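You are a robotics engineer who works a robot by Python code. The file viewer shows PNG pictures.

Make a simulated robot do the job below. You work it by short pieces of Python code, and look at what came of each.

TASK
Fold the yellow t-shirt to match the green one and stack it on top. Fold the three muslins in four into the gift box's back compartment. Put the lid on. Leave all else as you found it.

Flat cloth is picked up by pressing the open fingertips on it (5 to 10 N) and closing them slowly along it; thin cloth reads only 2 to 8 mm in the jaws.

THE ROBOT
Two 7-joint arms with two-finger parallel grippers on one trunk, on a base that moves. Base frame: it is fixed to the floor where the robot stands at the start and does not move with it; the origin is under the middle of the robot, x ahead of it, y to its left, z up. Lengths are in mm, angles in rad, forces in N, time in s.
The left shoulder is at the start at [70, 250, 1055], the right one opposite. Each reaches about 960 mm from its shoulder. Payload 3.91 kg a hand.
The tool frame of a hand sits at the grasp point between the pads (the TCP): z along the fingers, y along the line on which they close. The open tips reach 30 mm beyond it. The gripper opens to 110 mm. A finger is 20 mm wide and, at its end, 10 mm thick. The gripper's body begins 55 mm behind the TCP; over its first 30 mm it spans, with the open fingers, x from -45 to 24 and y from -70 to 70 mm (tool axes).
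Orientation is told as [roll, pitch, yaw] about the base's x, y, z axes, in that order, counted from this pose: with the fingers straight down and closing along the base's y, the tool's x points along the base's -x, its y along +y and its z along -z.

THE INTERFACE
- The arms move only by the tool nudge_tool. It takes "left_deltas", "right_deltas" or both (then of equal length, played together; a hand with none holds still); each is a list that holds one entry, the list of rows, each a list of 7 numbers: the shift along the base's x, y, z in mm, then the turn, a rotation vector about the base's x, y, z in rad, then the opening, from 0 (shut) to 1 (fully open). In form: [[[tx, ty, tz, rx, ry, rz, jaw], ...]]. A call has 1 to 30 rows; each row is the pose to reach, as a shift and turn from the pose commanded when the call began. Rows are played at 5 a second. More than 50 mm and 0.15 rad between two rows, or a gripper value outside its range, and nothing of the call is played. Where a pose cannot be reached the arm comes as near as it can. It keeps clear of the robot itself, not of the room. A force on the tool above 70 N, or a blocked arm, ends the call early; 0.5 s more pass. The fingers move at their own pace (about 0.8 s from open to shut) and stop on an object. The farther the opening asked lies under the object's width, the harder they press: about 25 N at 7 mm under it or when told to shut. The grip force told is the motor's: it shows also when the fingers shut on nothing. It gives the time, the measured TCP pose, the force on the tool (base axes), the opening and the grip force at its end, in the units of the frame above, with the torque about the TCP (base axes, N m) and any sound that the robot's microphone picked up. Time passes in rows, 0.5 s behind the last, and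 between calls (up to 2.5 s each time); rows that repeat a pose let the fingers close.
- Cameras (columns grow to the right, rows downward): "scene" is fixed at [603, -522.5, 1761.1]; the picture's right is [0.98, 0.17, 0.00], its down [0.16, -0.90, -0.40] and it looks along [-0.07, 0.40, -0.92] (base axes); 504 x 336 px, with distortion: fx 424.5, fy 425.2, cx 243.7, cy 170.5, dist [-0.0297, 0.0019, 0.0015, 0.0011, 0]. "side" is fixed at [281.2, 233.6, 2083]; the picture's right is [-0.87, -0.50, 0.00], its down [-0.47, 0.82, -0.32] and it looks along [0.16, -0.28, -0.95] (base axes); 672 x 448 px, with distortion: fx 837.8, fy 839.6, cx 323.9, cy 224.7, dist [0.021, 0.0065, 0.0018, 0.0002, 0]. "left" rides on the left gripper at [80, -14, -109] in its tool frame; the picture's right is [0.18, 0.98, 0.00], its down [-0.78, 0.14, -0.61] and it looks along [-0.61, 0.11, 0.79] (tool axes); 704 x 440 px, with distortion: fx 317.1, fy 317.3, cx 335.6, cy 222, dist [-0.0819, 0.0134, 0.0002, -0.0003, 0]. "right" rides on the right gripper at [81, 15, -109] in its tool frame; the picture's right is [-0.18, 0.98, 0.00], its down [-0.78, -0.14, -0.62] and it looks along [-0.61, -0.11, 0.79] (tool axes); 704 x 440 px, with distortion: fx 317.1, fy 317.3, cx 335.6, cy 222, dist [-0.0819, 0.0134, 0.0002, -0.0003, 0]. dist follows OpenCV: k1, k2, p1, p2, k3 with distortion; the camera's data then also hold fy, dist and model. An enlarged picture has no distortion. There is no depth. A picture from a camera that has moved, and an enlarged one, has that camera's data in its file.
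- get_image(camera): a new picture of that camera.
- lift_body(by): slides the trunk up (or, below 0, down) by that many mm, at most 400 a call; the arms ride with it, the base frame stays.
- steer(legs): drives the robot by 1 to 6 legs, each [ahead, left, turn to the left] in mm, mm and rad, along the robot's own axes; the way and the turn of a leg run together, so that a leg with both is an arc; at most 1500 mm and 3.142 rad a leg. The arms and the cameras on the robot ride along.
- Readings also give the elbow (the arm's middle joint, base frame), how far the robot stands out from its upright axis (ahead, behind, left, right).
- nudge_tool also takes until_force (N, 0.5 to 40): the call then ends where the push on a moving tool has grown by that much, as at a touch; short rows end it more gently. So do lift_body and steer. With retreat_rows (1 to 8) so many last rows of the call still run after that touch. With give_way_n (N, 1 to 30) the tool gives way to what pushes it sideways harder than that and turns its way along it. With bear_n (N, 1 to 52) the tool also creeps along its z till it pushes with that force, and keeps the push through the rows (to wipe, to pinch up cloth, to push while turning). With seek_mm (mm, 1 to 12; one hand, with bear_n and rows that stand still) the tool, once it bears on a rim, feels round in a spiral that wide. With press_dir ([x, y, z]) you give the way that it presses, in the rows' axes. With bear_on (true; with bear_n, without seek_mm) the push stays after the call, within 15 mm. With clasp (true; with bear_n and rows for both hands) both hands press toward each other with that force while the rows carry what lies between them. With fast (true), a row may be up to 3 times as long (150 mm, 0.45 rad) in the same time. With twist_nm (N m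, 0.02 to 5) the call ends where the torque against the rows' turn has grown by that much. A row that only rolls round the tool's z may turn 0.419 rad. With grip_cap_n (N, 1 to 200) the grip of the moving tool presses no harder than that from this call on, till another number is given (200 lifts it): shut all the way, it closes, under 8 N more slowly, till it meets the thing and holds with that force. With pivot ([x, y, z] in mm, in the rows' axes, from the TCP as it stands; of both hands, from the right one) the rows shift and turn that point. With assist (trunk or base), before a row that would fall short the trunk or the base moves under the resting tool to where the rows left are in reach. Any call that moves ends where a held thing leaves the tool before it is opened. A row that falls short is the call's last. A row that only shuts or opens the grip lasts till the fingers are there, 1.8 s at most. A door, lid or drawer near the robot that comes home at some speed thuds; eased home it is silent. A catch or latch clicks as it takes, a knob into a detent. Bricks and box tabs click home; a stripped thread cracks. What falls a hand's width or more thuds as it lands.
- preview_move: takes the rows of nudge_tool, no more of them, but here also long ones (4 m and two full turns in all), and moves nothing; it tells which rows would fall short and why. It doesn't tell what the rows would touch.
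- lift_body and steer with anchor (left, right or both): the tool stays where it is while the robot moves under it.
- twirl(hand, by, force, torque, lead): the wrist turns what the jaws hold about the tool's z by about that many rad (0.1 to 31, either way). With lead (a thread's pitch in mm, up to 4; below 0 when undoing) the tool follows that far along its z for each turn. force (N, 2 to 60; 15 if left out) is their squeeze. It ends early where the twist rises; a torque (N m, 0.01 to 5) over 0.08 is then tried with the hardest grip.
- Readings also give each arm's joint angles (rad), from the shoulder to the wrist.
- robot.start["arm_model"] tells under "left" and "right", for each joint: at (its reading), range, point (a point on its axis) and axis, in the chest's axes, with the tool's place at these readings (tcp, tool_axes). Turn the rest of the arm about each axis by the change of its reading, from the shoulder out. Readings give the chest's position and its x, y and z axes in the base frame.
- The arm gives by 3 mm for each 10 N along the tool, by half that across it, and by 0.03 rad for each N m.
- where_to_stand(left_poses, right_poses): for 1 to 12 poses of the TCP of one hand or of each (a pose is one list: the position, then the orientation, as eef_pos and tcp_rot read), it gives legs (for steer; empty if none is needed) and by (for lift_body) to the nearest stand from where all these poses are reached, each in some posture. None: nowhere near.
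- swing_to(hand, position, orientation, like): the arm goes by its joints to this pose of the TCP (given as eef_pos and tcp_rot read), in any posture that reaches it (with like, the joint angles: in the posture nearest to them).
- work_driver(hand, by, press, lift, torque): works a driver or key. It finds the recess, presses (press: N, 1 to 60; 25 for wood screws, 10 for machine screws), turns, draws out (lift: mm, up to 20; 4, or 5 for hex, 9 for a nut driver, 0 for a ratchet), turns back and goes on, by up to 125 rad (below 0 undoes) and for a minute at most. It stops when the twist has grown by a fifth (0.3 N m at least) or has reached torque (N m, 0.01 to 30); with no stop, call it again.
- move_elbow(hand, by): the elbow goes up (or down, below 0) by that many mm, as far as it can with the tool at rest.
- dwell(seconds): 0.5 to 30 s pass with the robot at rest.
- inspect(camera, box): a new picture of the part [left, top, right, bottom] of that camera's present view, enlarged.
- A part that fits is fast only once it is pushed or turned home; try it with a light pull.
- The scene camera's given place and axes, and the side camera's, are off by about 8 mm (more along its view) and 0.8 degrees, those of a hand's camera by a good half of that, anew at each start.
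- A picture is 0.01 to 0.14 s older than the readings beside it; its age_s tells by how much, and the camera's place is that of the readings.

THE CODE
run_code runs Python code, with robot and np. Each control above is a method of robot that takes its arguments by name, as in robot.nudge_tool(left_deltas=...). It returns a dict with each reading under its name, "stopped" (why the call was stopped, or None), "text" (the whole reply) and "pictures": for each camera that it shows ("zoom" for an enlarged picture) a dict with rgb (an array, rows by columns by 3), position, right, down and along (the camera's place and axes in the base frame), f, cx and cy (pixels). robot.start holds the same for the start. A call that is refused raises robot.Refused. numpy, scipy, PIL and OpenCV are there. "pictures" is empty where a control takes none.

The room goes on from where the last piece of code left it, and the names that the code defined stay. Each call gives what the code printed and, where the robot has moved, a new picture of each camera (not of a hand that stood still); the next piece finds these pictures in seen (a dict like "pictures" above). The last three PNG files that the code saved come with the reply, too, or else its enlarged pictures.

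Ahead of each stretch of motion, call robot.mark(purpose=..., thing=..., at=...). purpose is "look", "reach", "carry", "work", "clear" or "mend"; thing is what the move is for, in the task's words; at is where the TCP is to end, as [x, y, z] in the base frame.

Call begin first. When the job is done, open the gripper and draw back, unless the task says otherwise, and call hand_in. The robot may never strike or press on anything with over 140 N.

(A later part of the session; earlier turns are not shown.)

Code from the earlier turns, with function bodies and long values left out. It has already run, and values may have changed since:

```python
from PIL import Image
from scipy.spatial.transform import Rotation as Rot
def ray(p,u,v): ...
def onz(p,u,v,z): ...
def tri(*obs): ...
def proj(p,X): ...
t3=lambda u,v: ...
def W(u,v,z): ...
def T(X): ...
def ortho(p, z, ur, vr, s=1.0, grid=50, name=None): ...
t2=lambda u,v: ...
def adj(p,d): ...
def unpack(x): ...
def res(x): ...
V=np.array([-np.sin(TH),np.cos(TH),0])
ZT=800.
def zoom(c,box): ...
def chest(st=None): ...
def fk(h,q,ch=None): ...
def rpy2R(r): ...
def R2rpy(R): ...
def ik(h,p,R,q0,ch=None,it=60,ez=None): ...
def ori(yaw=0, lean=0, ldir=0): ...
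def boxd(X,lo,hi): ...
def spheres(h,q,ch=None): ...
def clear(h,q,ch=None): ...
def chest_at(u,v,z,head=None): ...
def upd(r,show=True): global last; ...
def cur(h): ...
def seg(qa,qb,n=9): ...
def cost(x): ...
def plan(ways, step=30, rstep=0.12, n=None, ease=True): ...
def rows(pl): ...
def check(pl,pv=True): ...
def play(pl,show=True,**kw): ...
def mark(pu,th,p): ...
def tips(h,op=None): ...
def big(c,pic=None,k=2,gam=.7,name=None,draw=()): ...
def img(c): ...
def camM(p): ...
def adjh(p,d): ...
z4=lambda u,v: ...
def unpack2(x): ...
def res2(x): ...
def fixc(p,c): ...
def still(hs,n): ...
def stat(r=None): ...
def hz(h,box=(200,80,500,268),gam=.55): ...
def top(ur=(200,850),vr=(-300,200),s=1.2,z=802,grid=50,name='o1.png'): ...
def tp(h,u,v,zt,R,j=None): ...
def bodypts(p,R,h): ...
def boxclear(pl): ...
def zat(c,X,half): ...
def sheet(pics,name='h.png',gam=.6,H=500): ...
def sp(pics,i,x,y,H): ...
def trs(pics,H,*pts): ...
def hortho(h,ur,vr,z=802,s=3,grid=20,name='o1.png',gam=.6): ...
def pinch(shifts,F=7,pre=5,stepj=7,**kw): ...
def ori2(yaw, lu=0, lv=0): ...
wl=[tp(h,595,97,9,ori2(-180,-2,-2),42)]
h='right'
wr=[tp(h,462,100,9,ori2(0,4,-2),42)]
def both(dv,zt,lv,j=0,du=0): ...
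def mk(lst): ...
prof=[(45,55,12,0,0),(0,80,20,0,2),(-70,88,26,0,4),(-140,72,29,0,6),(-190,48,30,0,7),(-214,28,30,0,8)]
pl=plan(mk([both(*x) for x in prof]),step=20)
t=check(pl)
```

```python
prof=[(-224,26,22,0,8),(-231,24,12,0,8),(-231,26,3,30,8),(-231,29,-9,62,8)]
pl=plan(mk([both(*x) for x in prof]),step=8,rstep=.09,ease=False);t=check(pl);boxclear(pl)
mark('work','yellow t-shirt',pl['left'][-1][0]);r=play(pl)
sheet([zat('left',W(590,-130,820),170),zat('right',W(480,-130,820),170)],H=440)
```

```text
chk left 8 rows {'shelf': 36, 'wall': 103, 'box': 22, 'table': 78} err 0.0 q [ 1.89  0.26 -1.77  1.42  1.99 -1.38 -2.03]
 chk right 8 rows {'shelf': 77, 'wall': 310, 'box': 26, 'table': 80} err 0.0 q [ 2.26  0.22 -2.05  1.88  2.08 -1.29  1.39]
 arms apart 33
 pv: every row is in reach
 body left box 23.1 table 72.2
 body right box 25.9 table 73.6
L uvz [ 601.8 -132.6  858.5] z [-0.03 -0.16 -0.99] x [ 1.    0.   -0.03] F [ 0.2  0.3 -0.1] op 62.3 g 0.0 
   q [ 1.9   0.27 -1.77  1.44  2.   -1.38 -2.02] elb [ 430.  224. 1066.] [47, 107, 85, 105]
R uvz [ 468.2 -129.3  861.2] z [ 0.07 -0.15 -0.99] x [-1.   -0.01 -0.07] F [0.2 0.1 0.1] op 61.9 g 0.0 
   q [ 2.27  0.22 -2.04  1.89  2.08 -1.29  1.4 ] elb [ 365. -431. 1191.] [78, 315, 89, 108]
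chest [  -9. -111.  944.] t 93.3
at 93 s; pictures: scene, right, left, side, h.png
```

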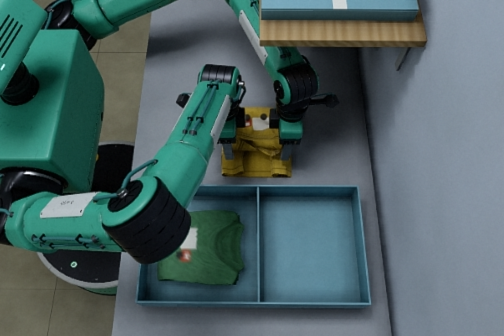

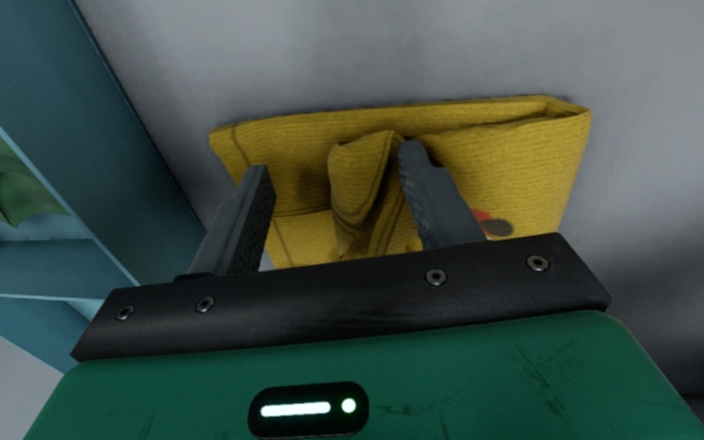

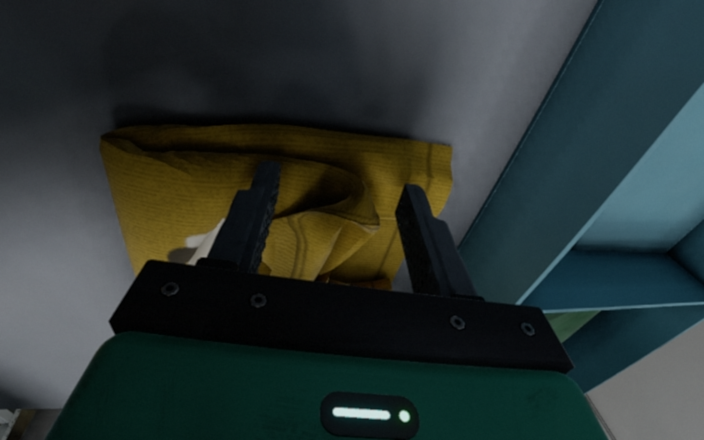

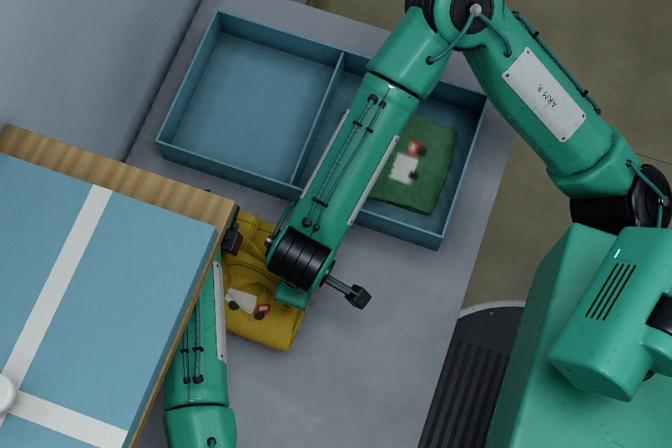

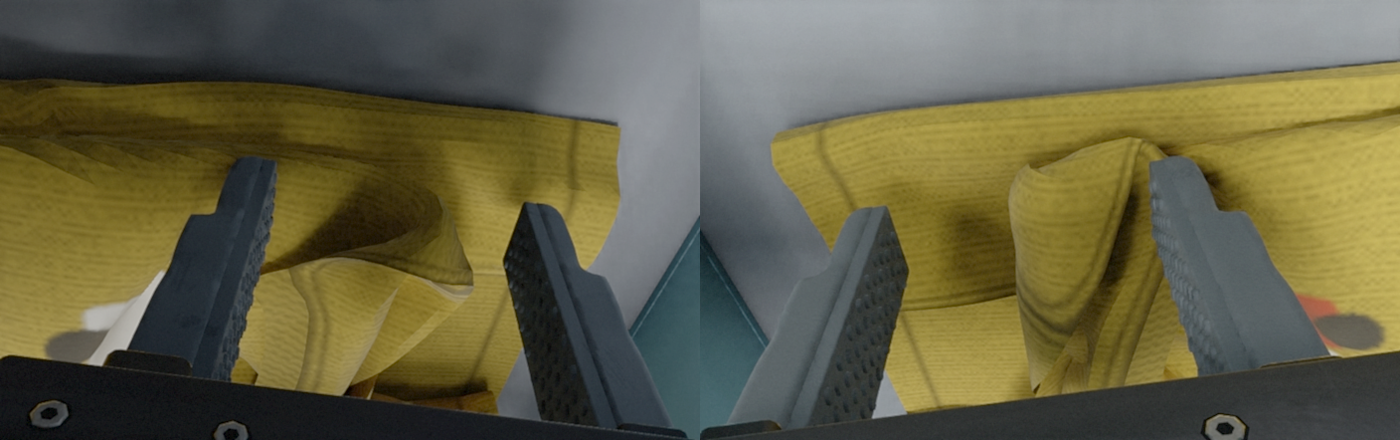

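```python
prof=[(-245,26,-11,62,8),(-268,26,-13,56,8),(-290,25,-14,42,8),(-300,27,-14,34,8),(-296,55,-8,40,8)]
pl=plan(mk([both(*x) for x in prof]),step=13,rstep=.09);t=check(pl);boxclear(pl)
mark('work','yellow t-shirt',pl['left'][-1][0]);r=play(pl)
top((400,680),(-260,40),2.5,z=815,grid=20)
```

```text
chk left 9 rows {'shelf': 30, 'wall': 103, 'box': 52, 'table': 93} err 0.0 q [ 1.91  0.1  -1.75  1.26  2.03 -1.43 -2.01]
 chk right 9 rows {'shelf': 75, 'wall': 311, 'box': 55, 'table': 95} err 0.0 q [ 2.33  0.39 -2.07  1.96  2.07 -1.32  1.31]
 arms apart 33
 pv: every row is in reach
 body left box 55.1 table 89.5
 body right box 57.4 table 91.0
L uvz [ 603.  -198.9  884.6] z [-0.03 -0.13 -0.99] x [ 1.   -0.   -0.03] F [-0.3  0.1 -0.4] op 40.3 g 0.1 
   q [ 1.92  0.1  -1.74  1.28  2.02 -1.44 -2.  ] elb [ 435.  157. 1077.] [29, 107, 76, 119]
R uvz [ 468.8 -196.4  887.1] z [ 0.07 -0.14 -0.99] x [-1.   -0.   -0.07] F [ 0.1 -0.  -0.2] op 39.1 g 0.0 
   q [ 2.33  0.39 -2.07  1.98  2.07 -1.33  1.32] elb [ 335. -499. 1197.] [77, 315, 80, 134]
chest [  -9. -111.  944.] t 95.6
at 96 s; pictures: scene, right, left, side, o1.png
```

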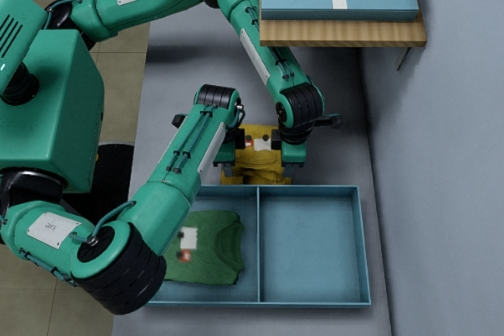

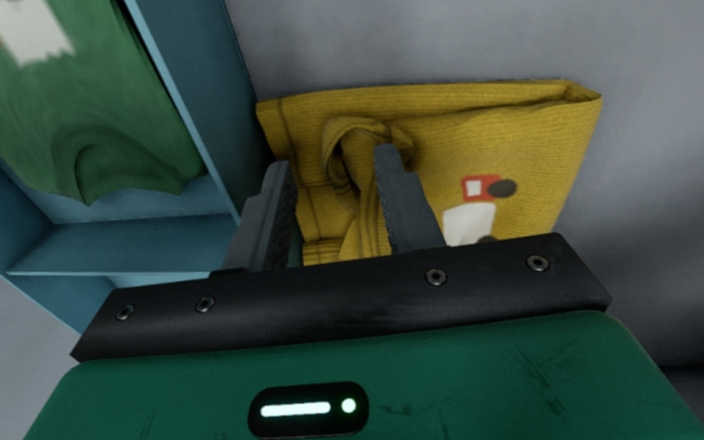

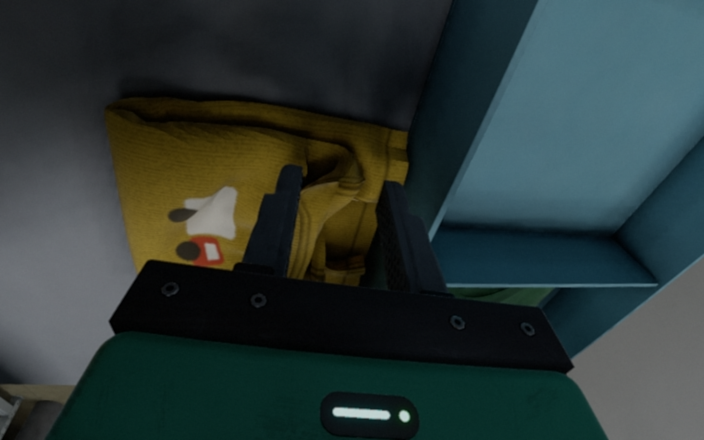

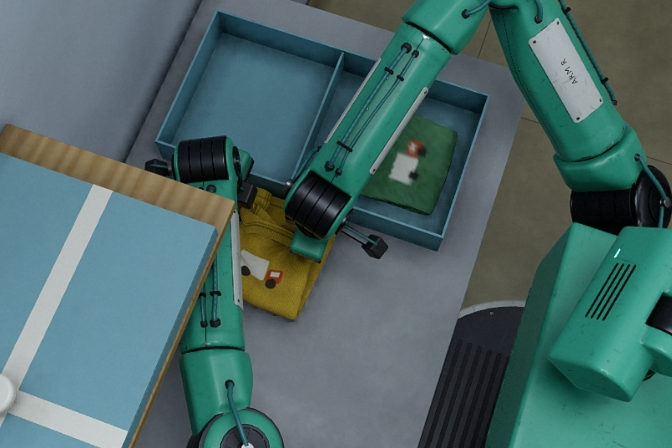

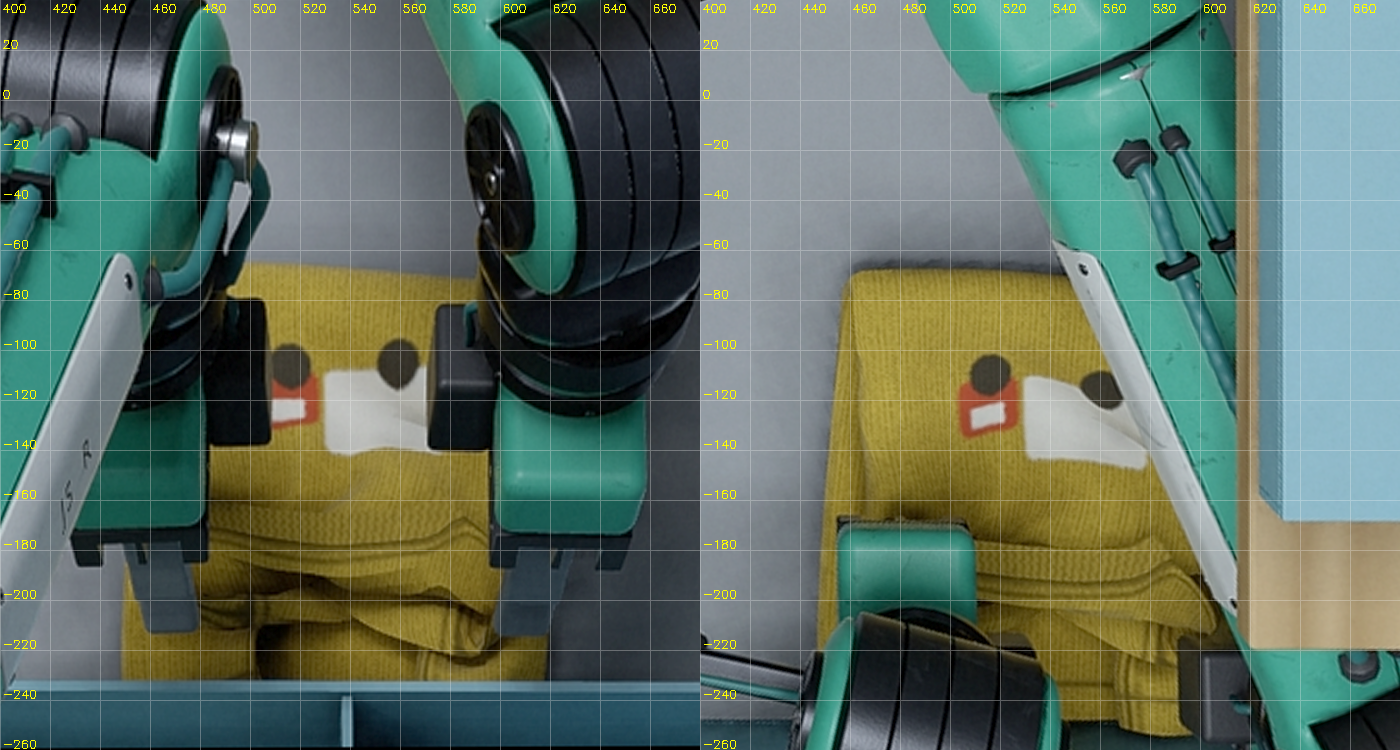

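```python
X=W(535,-170,815)
sheet([zat('left',X,260),zat('right',X,260)],H=520)
sheet([zat('scene',X,55),zat('side',X,110)],H=560,name='h2.png')
```

```text
at 96 s; pictures: h.png, h2.png
```

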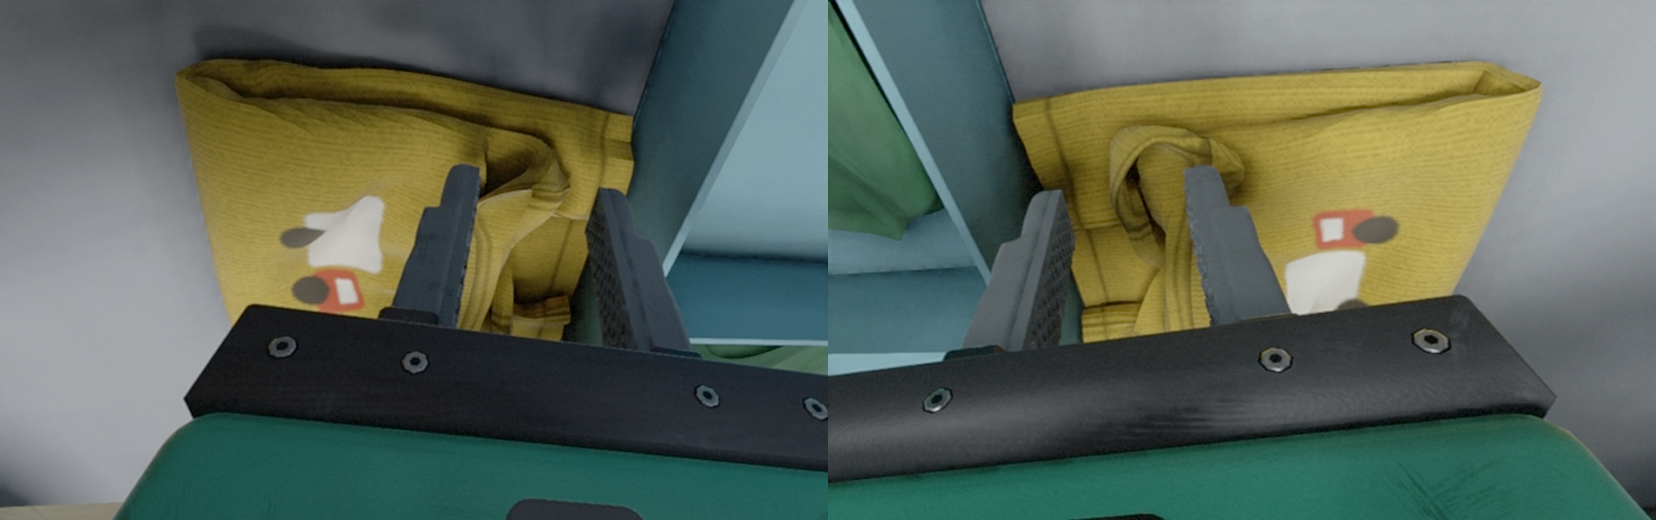

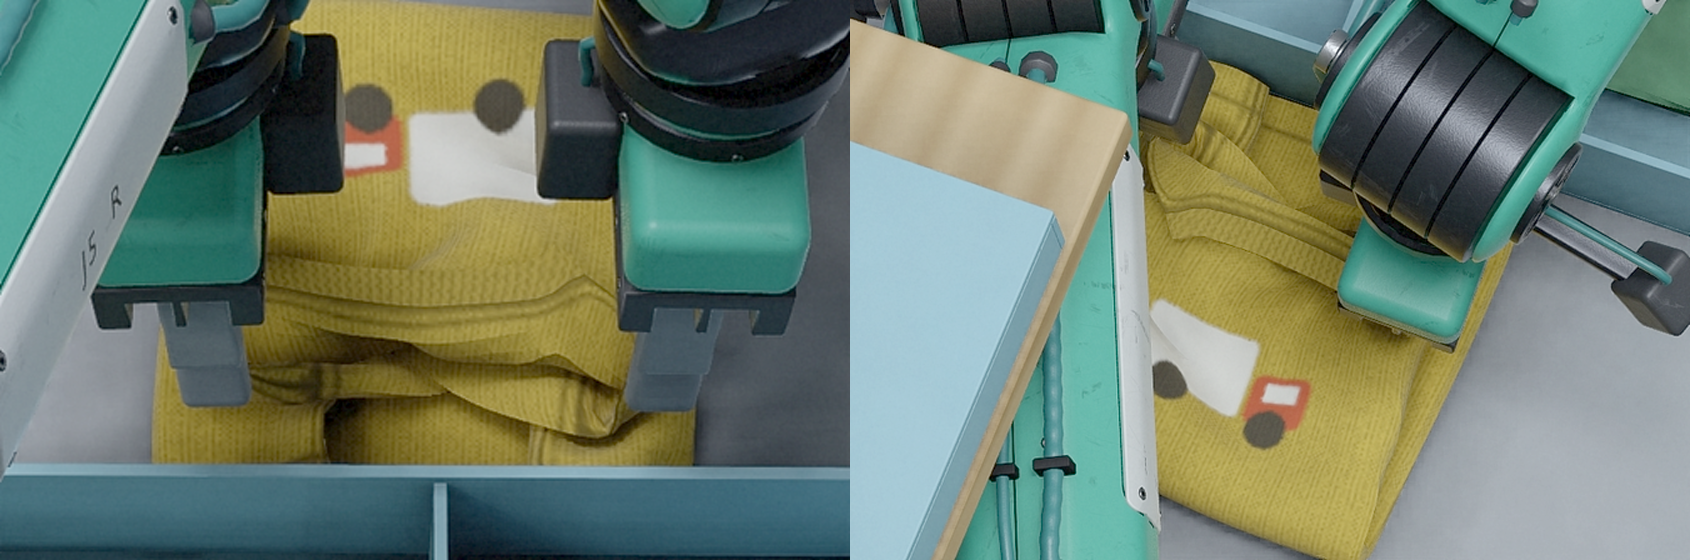

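```python
h='left';wl=[tp(h,600,-150,50,ori2(-180,-2,-6),48),tp(h,598,-90,40,ori2(-180,-2,-6),54)]
h='right';wr=[tp(h,470,-148,50,ori2(0,4,-6),48),tp(h,470,-86,40,ori2(0,4,-6),54)]
pl=plan({'left':wl,'right':wr},step=28);t=check(pl)
mark('reach','yellow t-shirt',wl[-1][0]);r=play(pl)
a=hortho('left',(480,680),(-200,-20),z=815,name=None);b=hortho('right',(400,600),(-200,-20),z=815,name=None)
Image.fromarray(np.hstack([a,b])).save('o1.png')
```

```text
chk left 5 rows {'shelf': 31, 'wall': 103, 'box': 76, 'table': 118} err 0.0 q [ 1.92  0.34 -1.78  1.48  1.99 -1.44 -2.05]
 chk right 5 rows {'shelf': 64, 'wall': 311, 'box': 79, 'table': 120} err 0.0 q [ 2.25  0.14 -2.    1.8   2.12 -1.28  1.41]
 arms apart 28
 pv: every row is in reach
L uvz [599.  -86.5 869.9] z [-0.03 -0.11 -0.99] x [ 1.   -0.   -0.03] F [ 0.1 -0.2 -0.4] op 54.3 g 0.0 
   q [ 1.93  0.35 -1.78  1.49  1.99 -1.44 -2.04] elb [ 418.  255. 1075.] [39, 110, 125, 120]
R uvz [467.5 -82.6 872. ] z [ 0.07 -0.1  -0.99] x [-1.   -0.01 -0.07] F [0. 0. 0.] op 54.3 g 0.0 
   q [ 2.26  0.15 -2.    1.81  2.12 -1.27  1.41] elb [ 369. -402. 1192.] [67, 315, 127, 122]
chest [  -9. -110.  944.] t 98.0
at 98 s; pictures: scene, right, left, side, o1.png
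```

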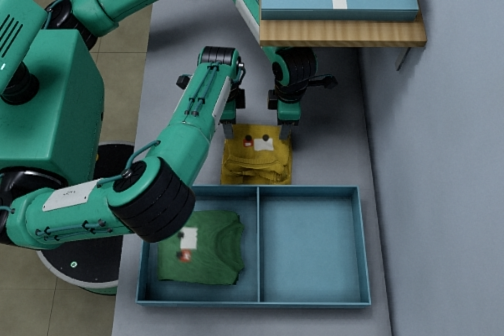

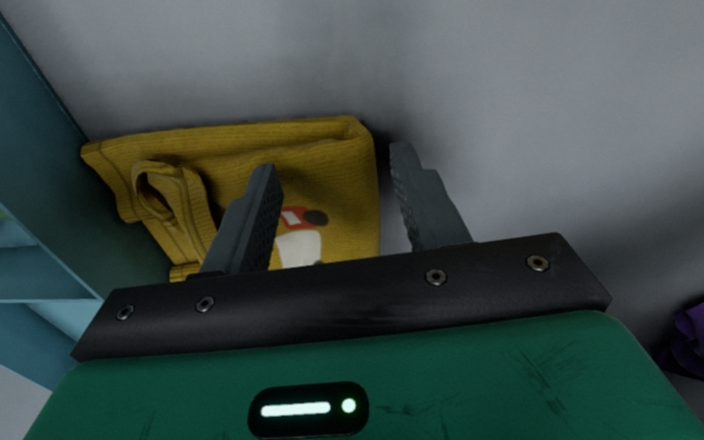

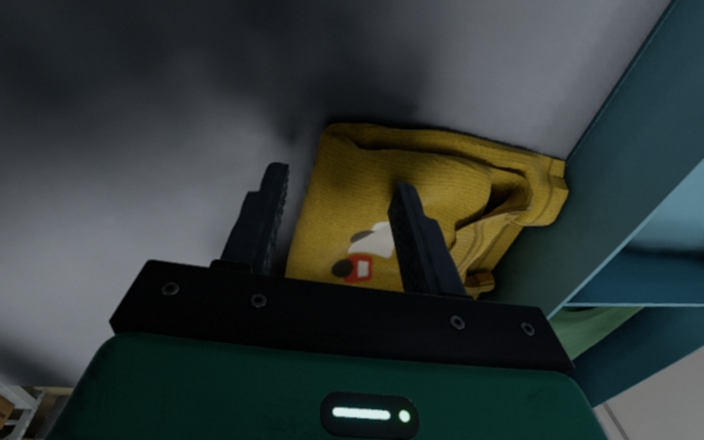

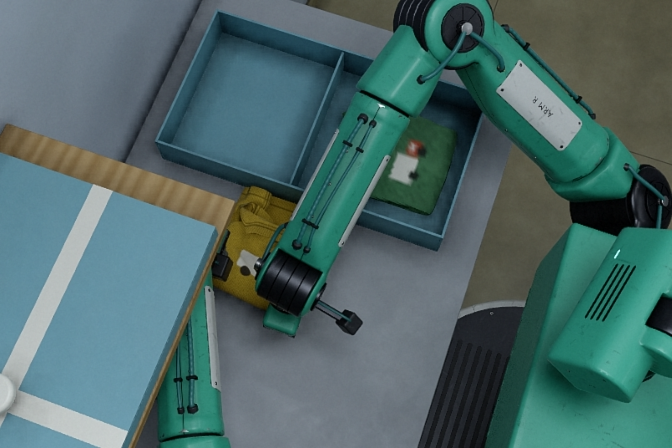

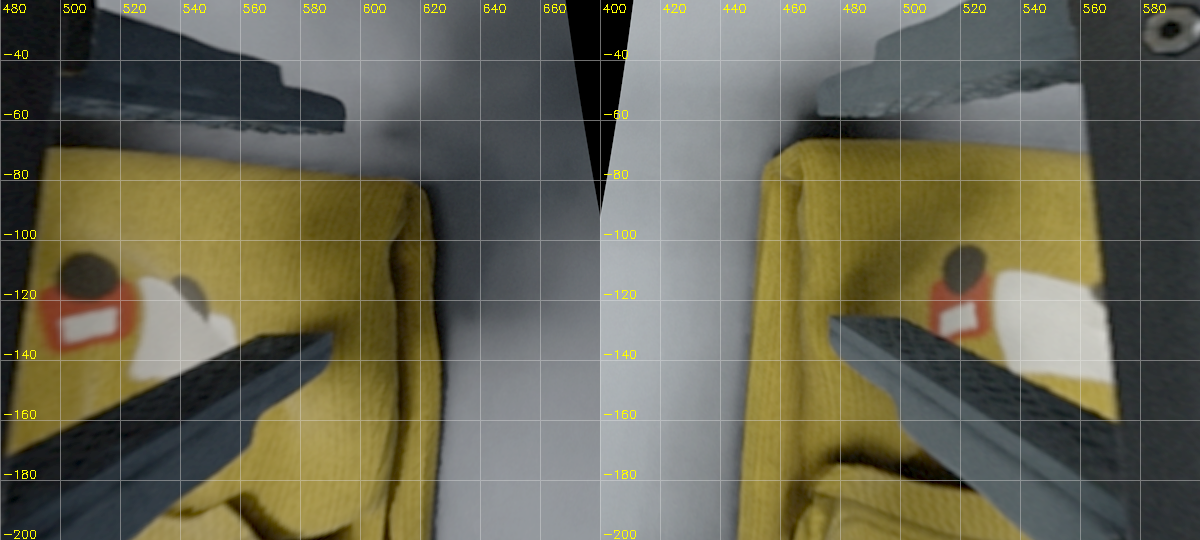

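```python
h='left';wl=[tp(h,603,-96,28,ori2(-185,-3,-6),52),tp(h,603,-98,11,ori2(-185,-3,-6),50)]
h='right';wr=[tp(h,474,-85,28,ori2(-5,4,-6),52),tp(h,474,-86,11,ori2(-5,4,-6),50)]
mark('work','yellow t-shirt',wl[-1][0])
r=play(plan({'left':wl,'right':wr},n=4,ease=False),show=False)
r=pinch({'left':3*V,'right':3*V},F=7,pre=6,press_dir=[0,0,-1])
Image.fromarray(np.hstack([hz('left'),hz('right')])).save('h.png')
```

```text
L uvz [604.5 -93.1 836.1] z [-0.06 -0.11 -0.99] x [ 0.99 -0.09 -0.05] F [-0.7 -1.   6. ] op 8.0 g 22.3 
   q [ 1.87  0.33 -1.8   1.47  1.97 -1.41 -2.14] elb [ 428.  248. 1055.] [60, 101, 103, 85]
R uvz [471.8 -80.6 839.3] z [ 0.08 -0.11 -0.99] x [-0.99  0.08 -0.09] F [ 0.3 -1.4  8. ] op 8.4 g 25.1 
   q [ 2.24  0.11 -2.05  1.82  2.08 -1.2   1.52] elb [ 377. -387. 1185.] [82, 307, 115, 89]
chest [  -9. -111.  945.] t 103.0
at 103 s; pictures: scene, right, left, side, h.png
```

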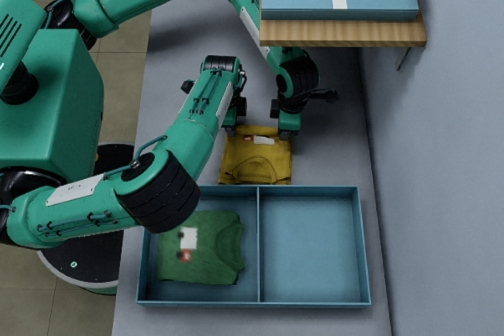

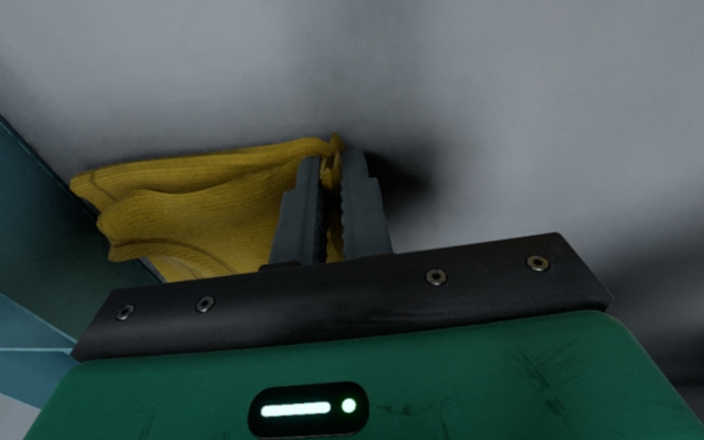

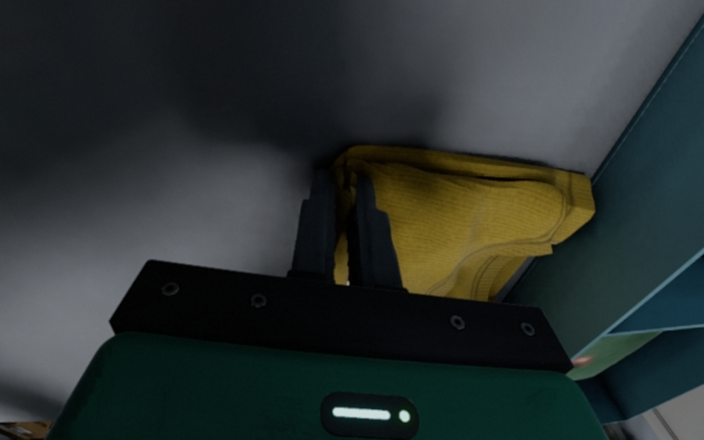

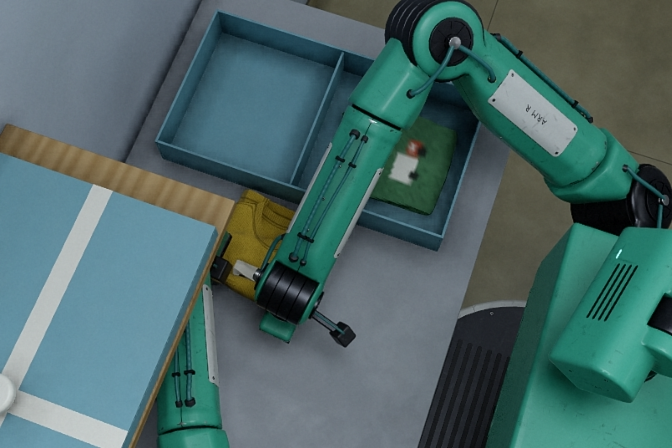

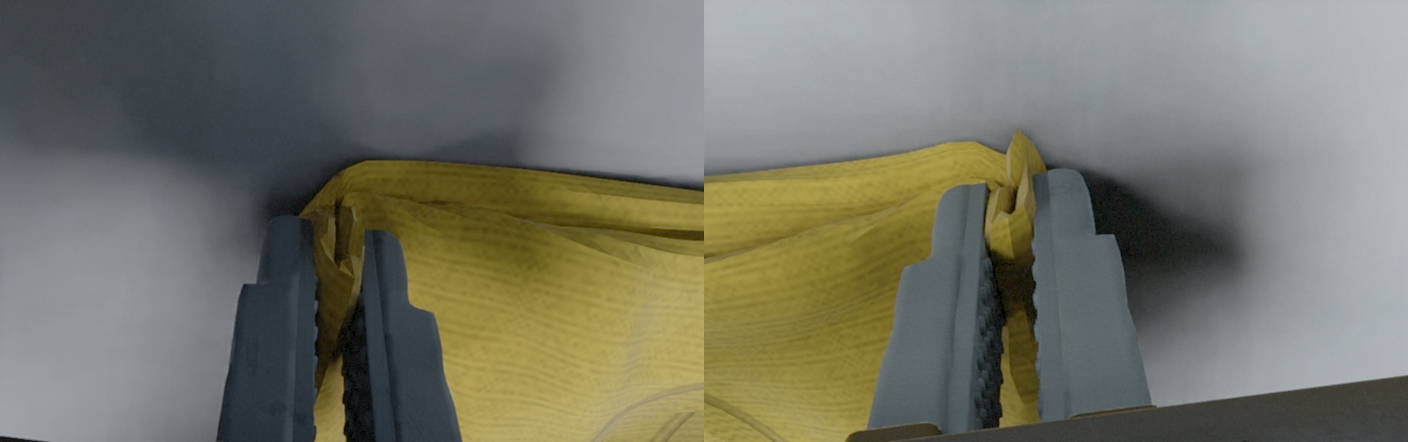

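```python
a=hortho('left',(480,680),(-280,-60),z=806,name=None);b=hortho('right',(400,600),(-280,-60),z=806,name=None)
Image.fromarray(np.hstack([a,b])).save('o2.png')
top((420,660),(-270,-40),3,z=815,grid=20)
sheet([zat('left',W(610,-100,810),60),zat('right',W(462,-88,810),60)],H=440,gam=.5)
```

```text
at 103 s; pictures: o2.png, o1.png, h.png
```

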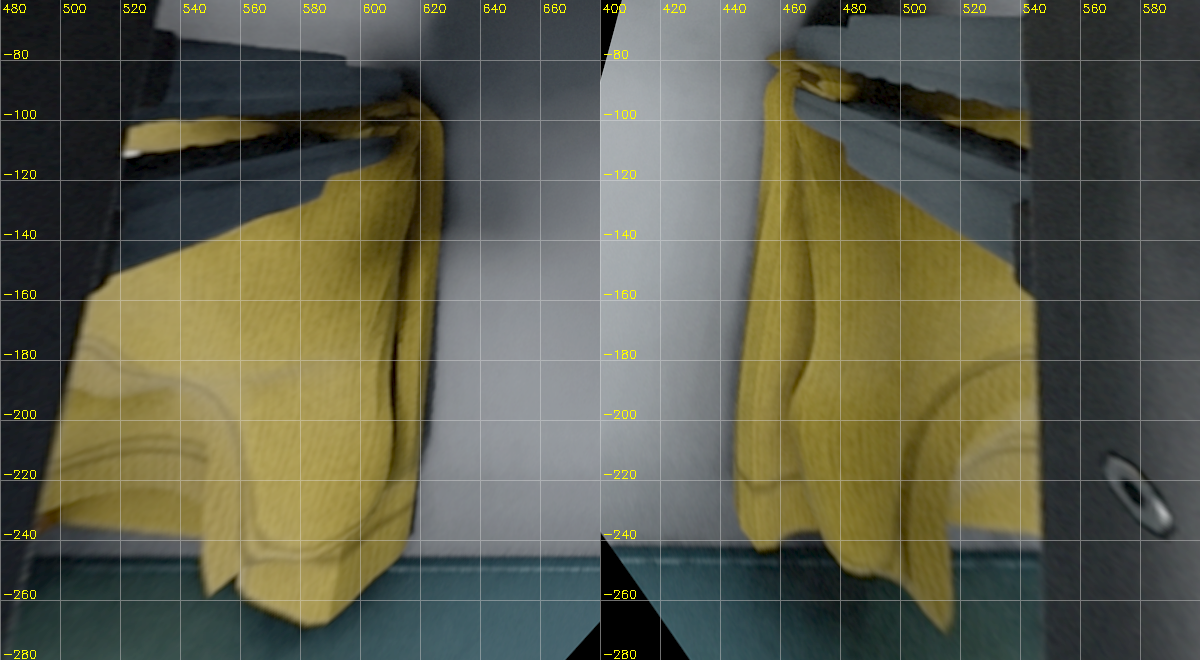

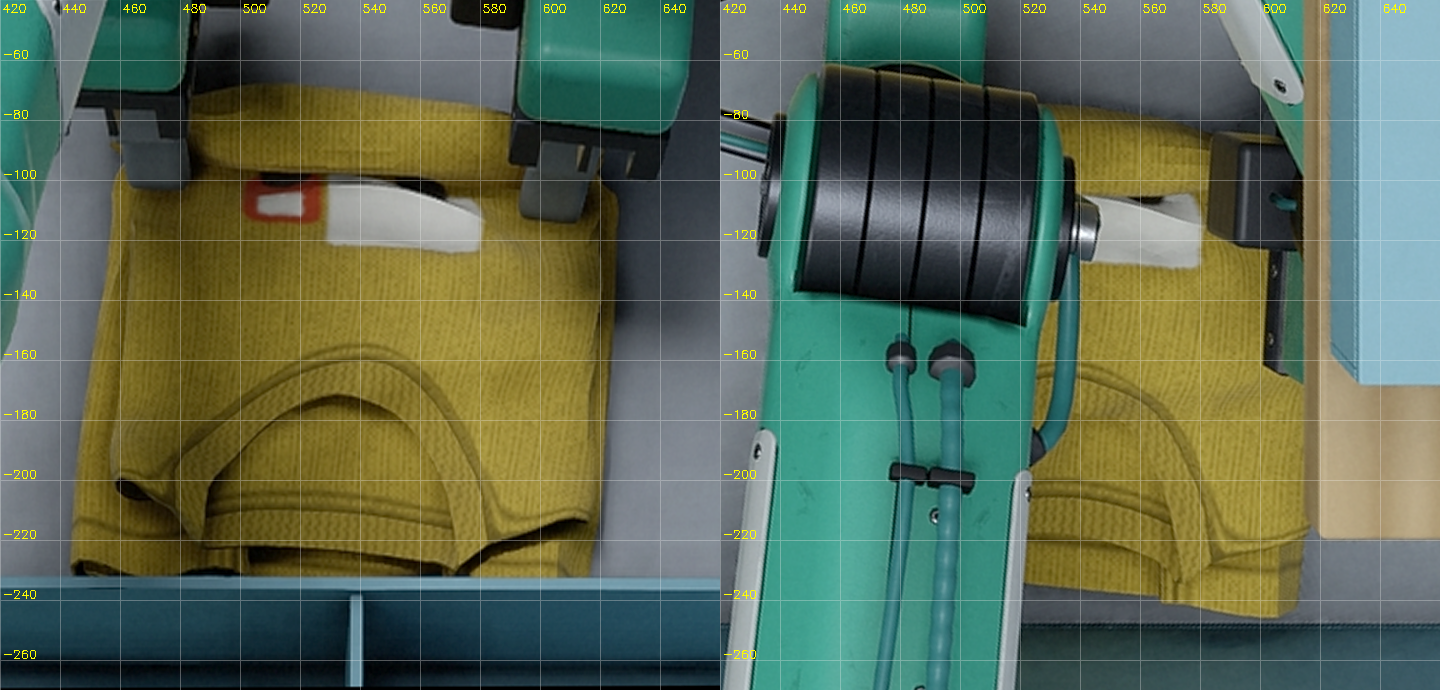

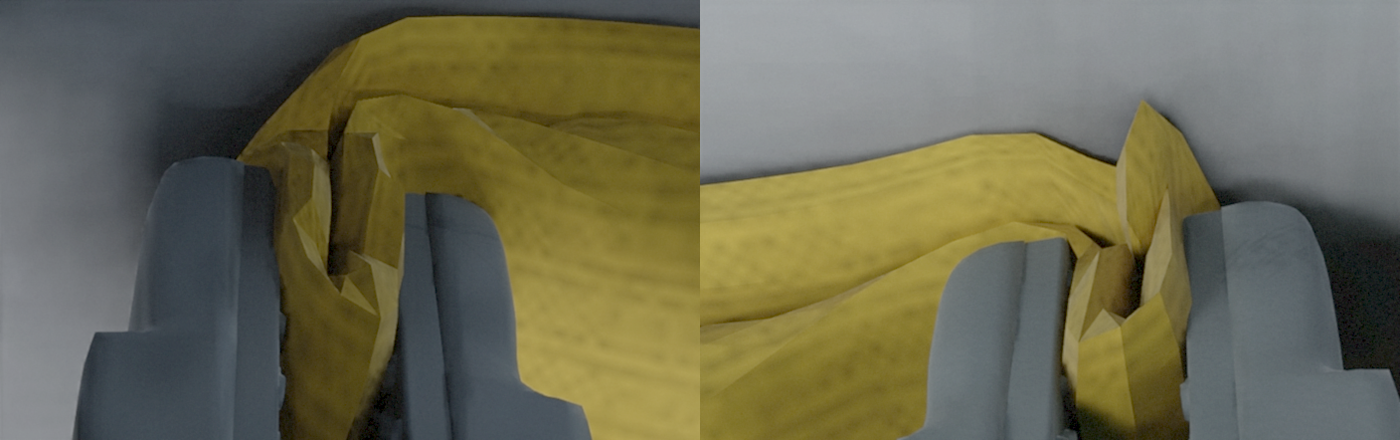

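```python
def tipof(h): p,R=cur(h);return p+30*R[:,2]
G0={h:(tipof(h),cur(h)[1]) for h in('left','right')};M0=(G0['left'][0]+G0['right'][0])/2
print(T(M0),T(G0['left'][0]),T(G0['right'][0]))
def pair(u,v,zt,dphi,tilt=0,j=0,spread=0):
    # tilt: fingers turn toward the cloth's trailing side (deg)
    Rz=Rot.from_euler('z',dphi,degrees=True).as_matrix();out=[]
    ax=Rz@(G0['left'][0]-G0['right'][0]);ax[2]=0;ax/=np.linalg.norm(ax)
    Rt=Rot.from_rotvec(-ax*np.radians(tilt)).as_matrix()
    for h,s in(('left',1),('right',-1)):
        t=W(u,v,ZT+zt+1.2)+Rz@(G0[h][0]-M0)+s*ax*spread/2;R=Rt@Rz@G0[h][1];out.append((t-30*R[:,2],R,j))
    return tuple(out)
lst=[pair(522,-82,42,5),pair(470,-85,68,30),pair(410,-110,110,60),pair(390,-150,190,85),pair(395,-230,258,95.5),pair(440,-340,262,95.5),pair(480,-381,255,95.5)]
pl=plan(mk(lst),step=22,rstep=.09);t=check(pl)
for k in range(0,len(pl['left']),4): print(k,T(pl['left'][k][0]).round(),T(pl['right'][k][0]).round())
```

```text
[538.42 -90.17 807.95] [602.75 -96.37 806.33] [474.09 -83.97 809.57]
 chk left 34 rows {'shelf': 16, 'wall': 101, 'box': 109, 'table': 93} err 0.0 q [ 2.41 -0.21 -1.8   1.09  2.38 -1.56 -0.34]
 chk right 34 rows {'shelf': 75, 'wall': 278, 'box': 119, 'table': 96} err 0.0 q [ 2.26  1.02 -1.57  1.73  2.04 -1.94 -0.75]
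 arms apart 32
 pv: every row is in reach
0 [601. -90. 846.] [468. -79. 849.]
4 [564. -65. 885.] [433. -88. 888.]
8 [515. -54. 903.] [ 399. -118.  907.]
12 [459. -54. 929.] [ 371. -152.  932.]
16 [415. -65. 980.] [ 371. -189.  983.]
20 [ 395. -103. 1045.] [ 378. -237. 1048.]
24 [ 392. -169. 1088.] [ 393. -303. 1091.]
28 [ 420. -247. 1091.] [ 422. -380. 1094.]
32 [ 469. -309. 1086.] [ 470. -442. 1089.]
at 103 s; pictures: scene, side
```

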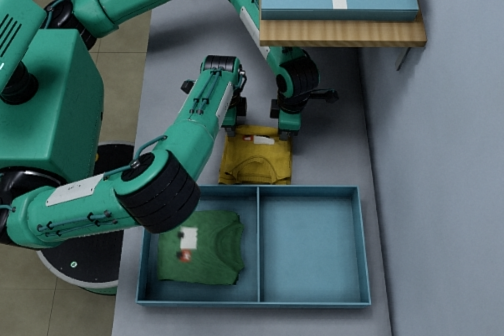

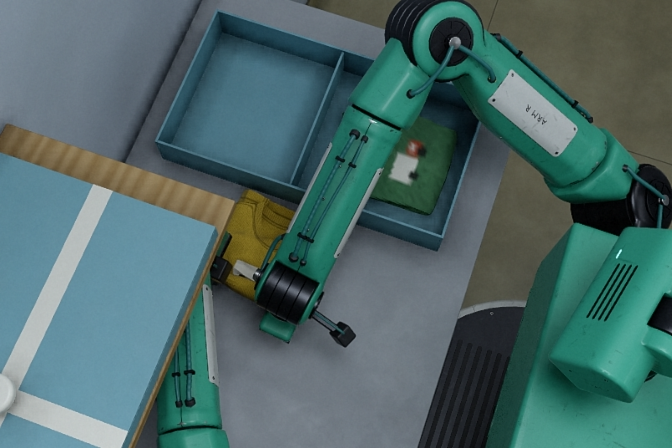

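```python
lst=[pair(520,-80,38,5),pair(465,-85,56,30),pair(405,-108,95,60),pair(385,-145,175,85),pair(390,-200,250,95.5)]
pl=plan(mk(lst),step=22,rstep=.09);t=check(pl)
mark('carry','yellow t-shirt',W(350,-316,860));r=play(pl)
X=W(395,-200,960)
sheet([zat('scene',X,70),zat('side',X,130)],H=560)
```

```text
chk left 25 rows {'shelf': 30, 'wall': 102, 'box': 109, 'table': 92} err 0.0 q [ 2.54  0.29 -1.76  1.78  2.4  -1.47 -0.18]
 chk right 25 rows {'shelf': 77, 'wall': 309, 'box': 113, 'table': 96} err 0.0 q [ 2.35  0.76 -1.53  1.98  2.26 -1.73 -0.26]
 arms apart 32
 pv: every row is in reach
L uvz [ 386.6 -133.1 1075.1] z [ 0.11 -0.05 -0.99] x [-0.01  1.   -0.05] F [ 0.5 -0.3 -0.5] op 7.2 g 20.1 
   q [ 2.55  0.3  -1.76  1.79  2.4  -1.46 -0.17] elb [ 280.  238. 1264.] [83, 374, 270, 146]
R uvz [ 386.8 -267.4 1078.7] z [ 0.1   0.08 -0.99] x [ 0.01 -1.   -0.08] F [-0.3  0.6 -0.3] op 6.8 g 22.5 
   q [ 2.35  0.76 -1.53  1.99  2.26 -1.74 -0.25] elb [ 272. -623. 1158.] [152, 373, 143, 147]
chest [ -10. -111.  945.] t 109.2
at 110 s; pictures: scene, right, left, side, h.png
```

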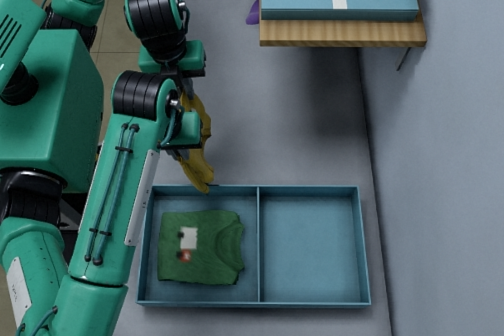

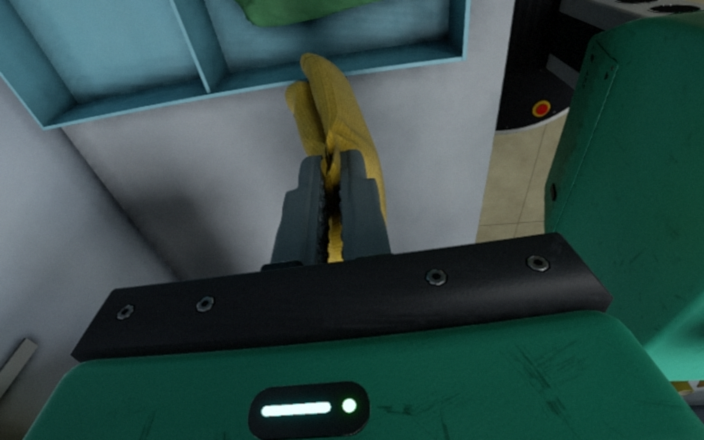

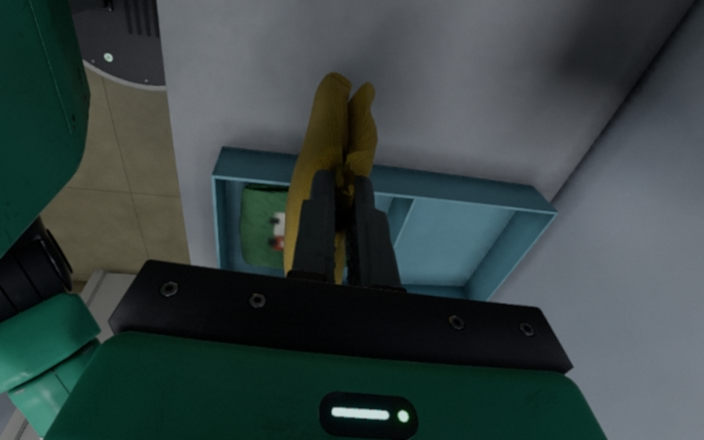

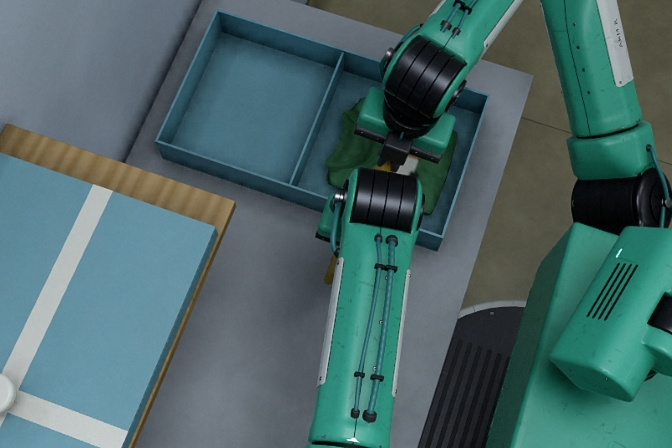

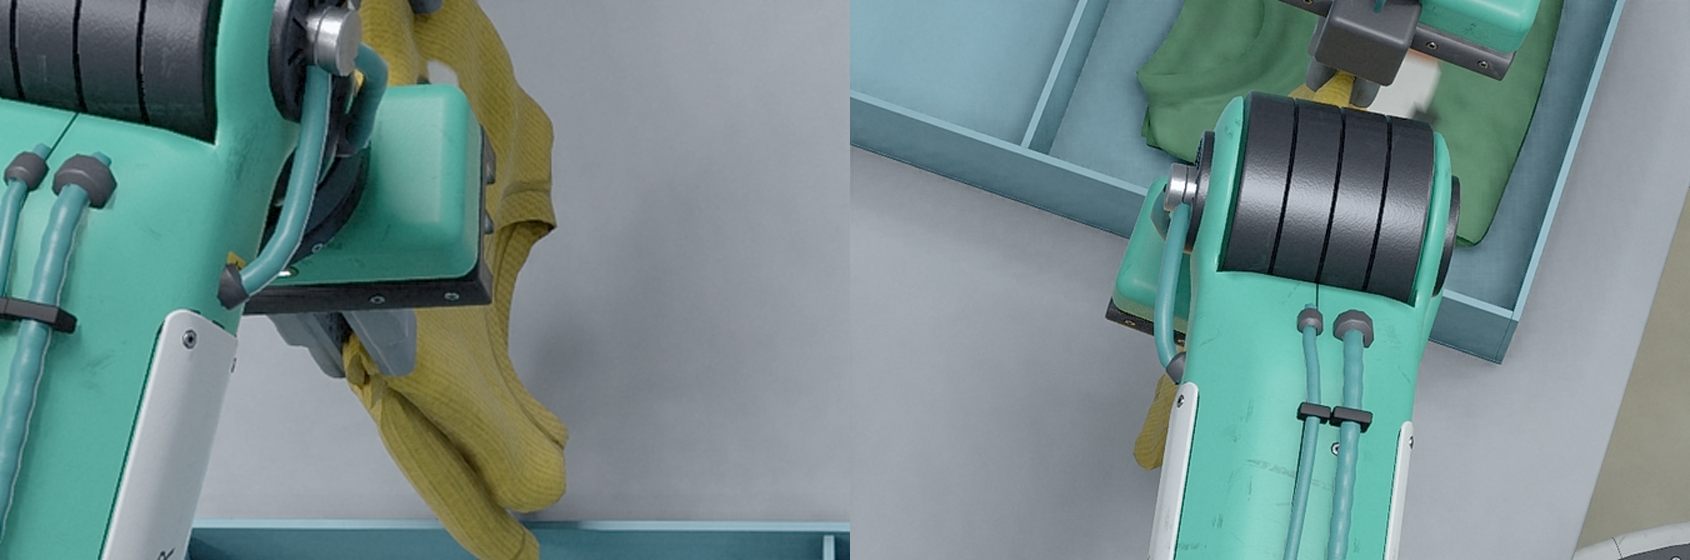

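```python
ZZ=[zat('left',W(395,-120,930),110),zat('right',W(395,-280,930),110),zat('scene',W(400,-250,920),42)]
sheet(ZZ,H=420)
```

```text
at 110 s; pictures: h.png
```

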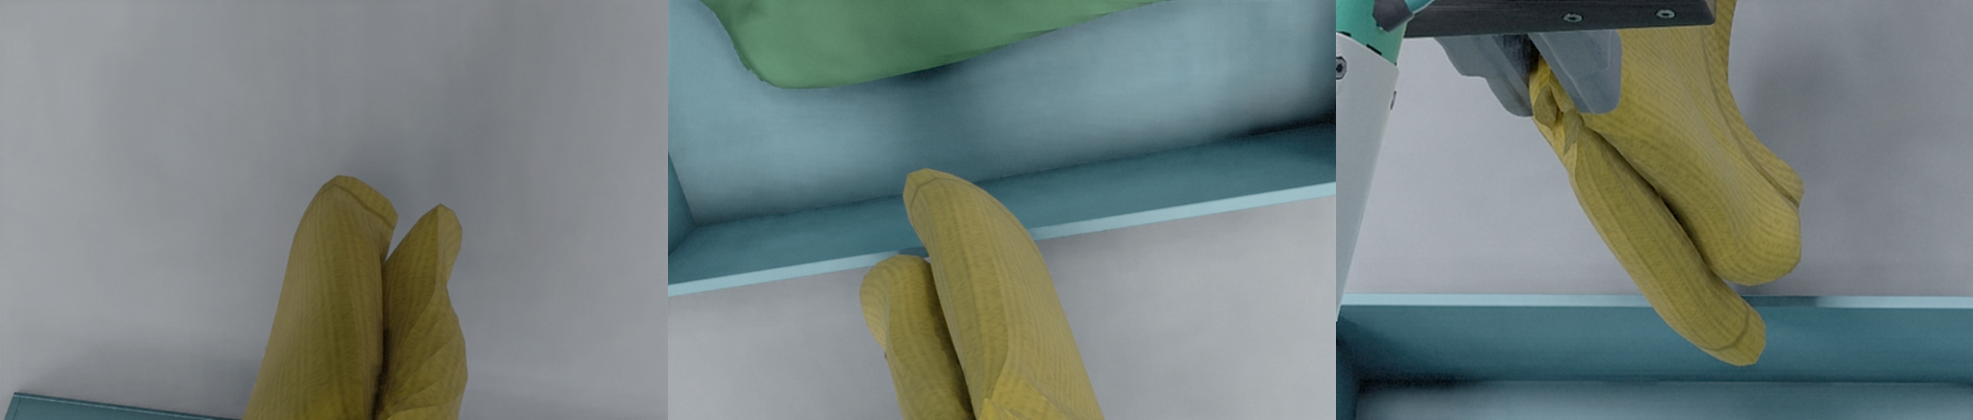

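```python
print('hem R',trs(ZZ,420,(920,170),(1748,364)))
print('shoulder R',trs(ZZ,420,(890,258),(1775,278)))
print('hem L on z',[T(onz(*sp(ZZ,0,342,177,420),z)).round() for z in(885,900)],'sh L',T(onz(*sp(ZZ,0,442,206,420),915)).round())
```

```text
hem R (array([ 423.6, -280.3,  884.8]), [1.4, 1.4])
shoulder R (array([ 432.6, -264.7,  911.7]), [0.5, 0.5])
hem L on z [array([ 401., -122.,  885.]), array([ 399., -118.,  900.])] sh L [ 426. -117.  915.]
at 110 s; pictures: none, as the robot has not moved
```

```python
zg=zoom('scene',[130,185,270,310]);ortho(zg,818,(270,560),(-530,-250),2.5,grid=20,name='o1.png')
lst=[pair(420,-300,258,95.5),pair(470,-378,250,95.5),pair(478,-384,192,95.5)]
lay=[pair(462,-384,172,95.5),pair(430,-384,140,95.5),pair(390,-384,95,95.5),pair(355,-384,56,95.5,3),pair(336,-384,33,95.5,5)]
pl=plan(mk(lst+lay),step=22,rstep=.09);t=check(pl);boxclear(pl)
```

```text
chk left 25 rows {'shelf': 79, 'wall': 282, 'box': 37, 'table': 103} err 0.0 q [ 2.46 -0.27 -1.88  1.78  2.2  -0.98  0.22]
 chk right 25 rows {'shelf': 156, 'wall': 281, 'box': 40, 'table': 108} err 5.1 q [ 2.09  1.53 -1.68  2.49  1.81 -1.62 -0.59]
 arms apart 52
 pv: every row is in reach
 body left box 39.2 table 100.1
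 body right box 41.5 table 103.2
at 110 s; pictures: scene, side, o1.png
```

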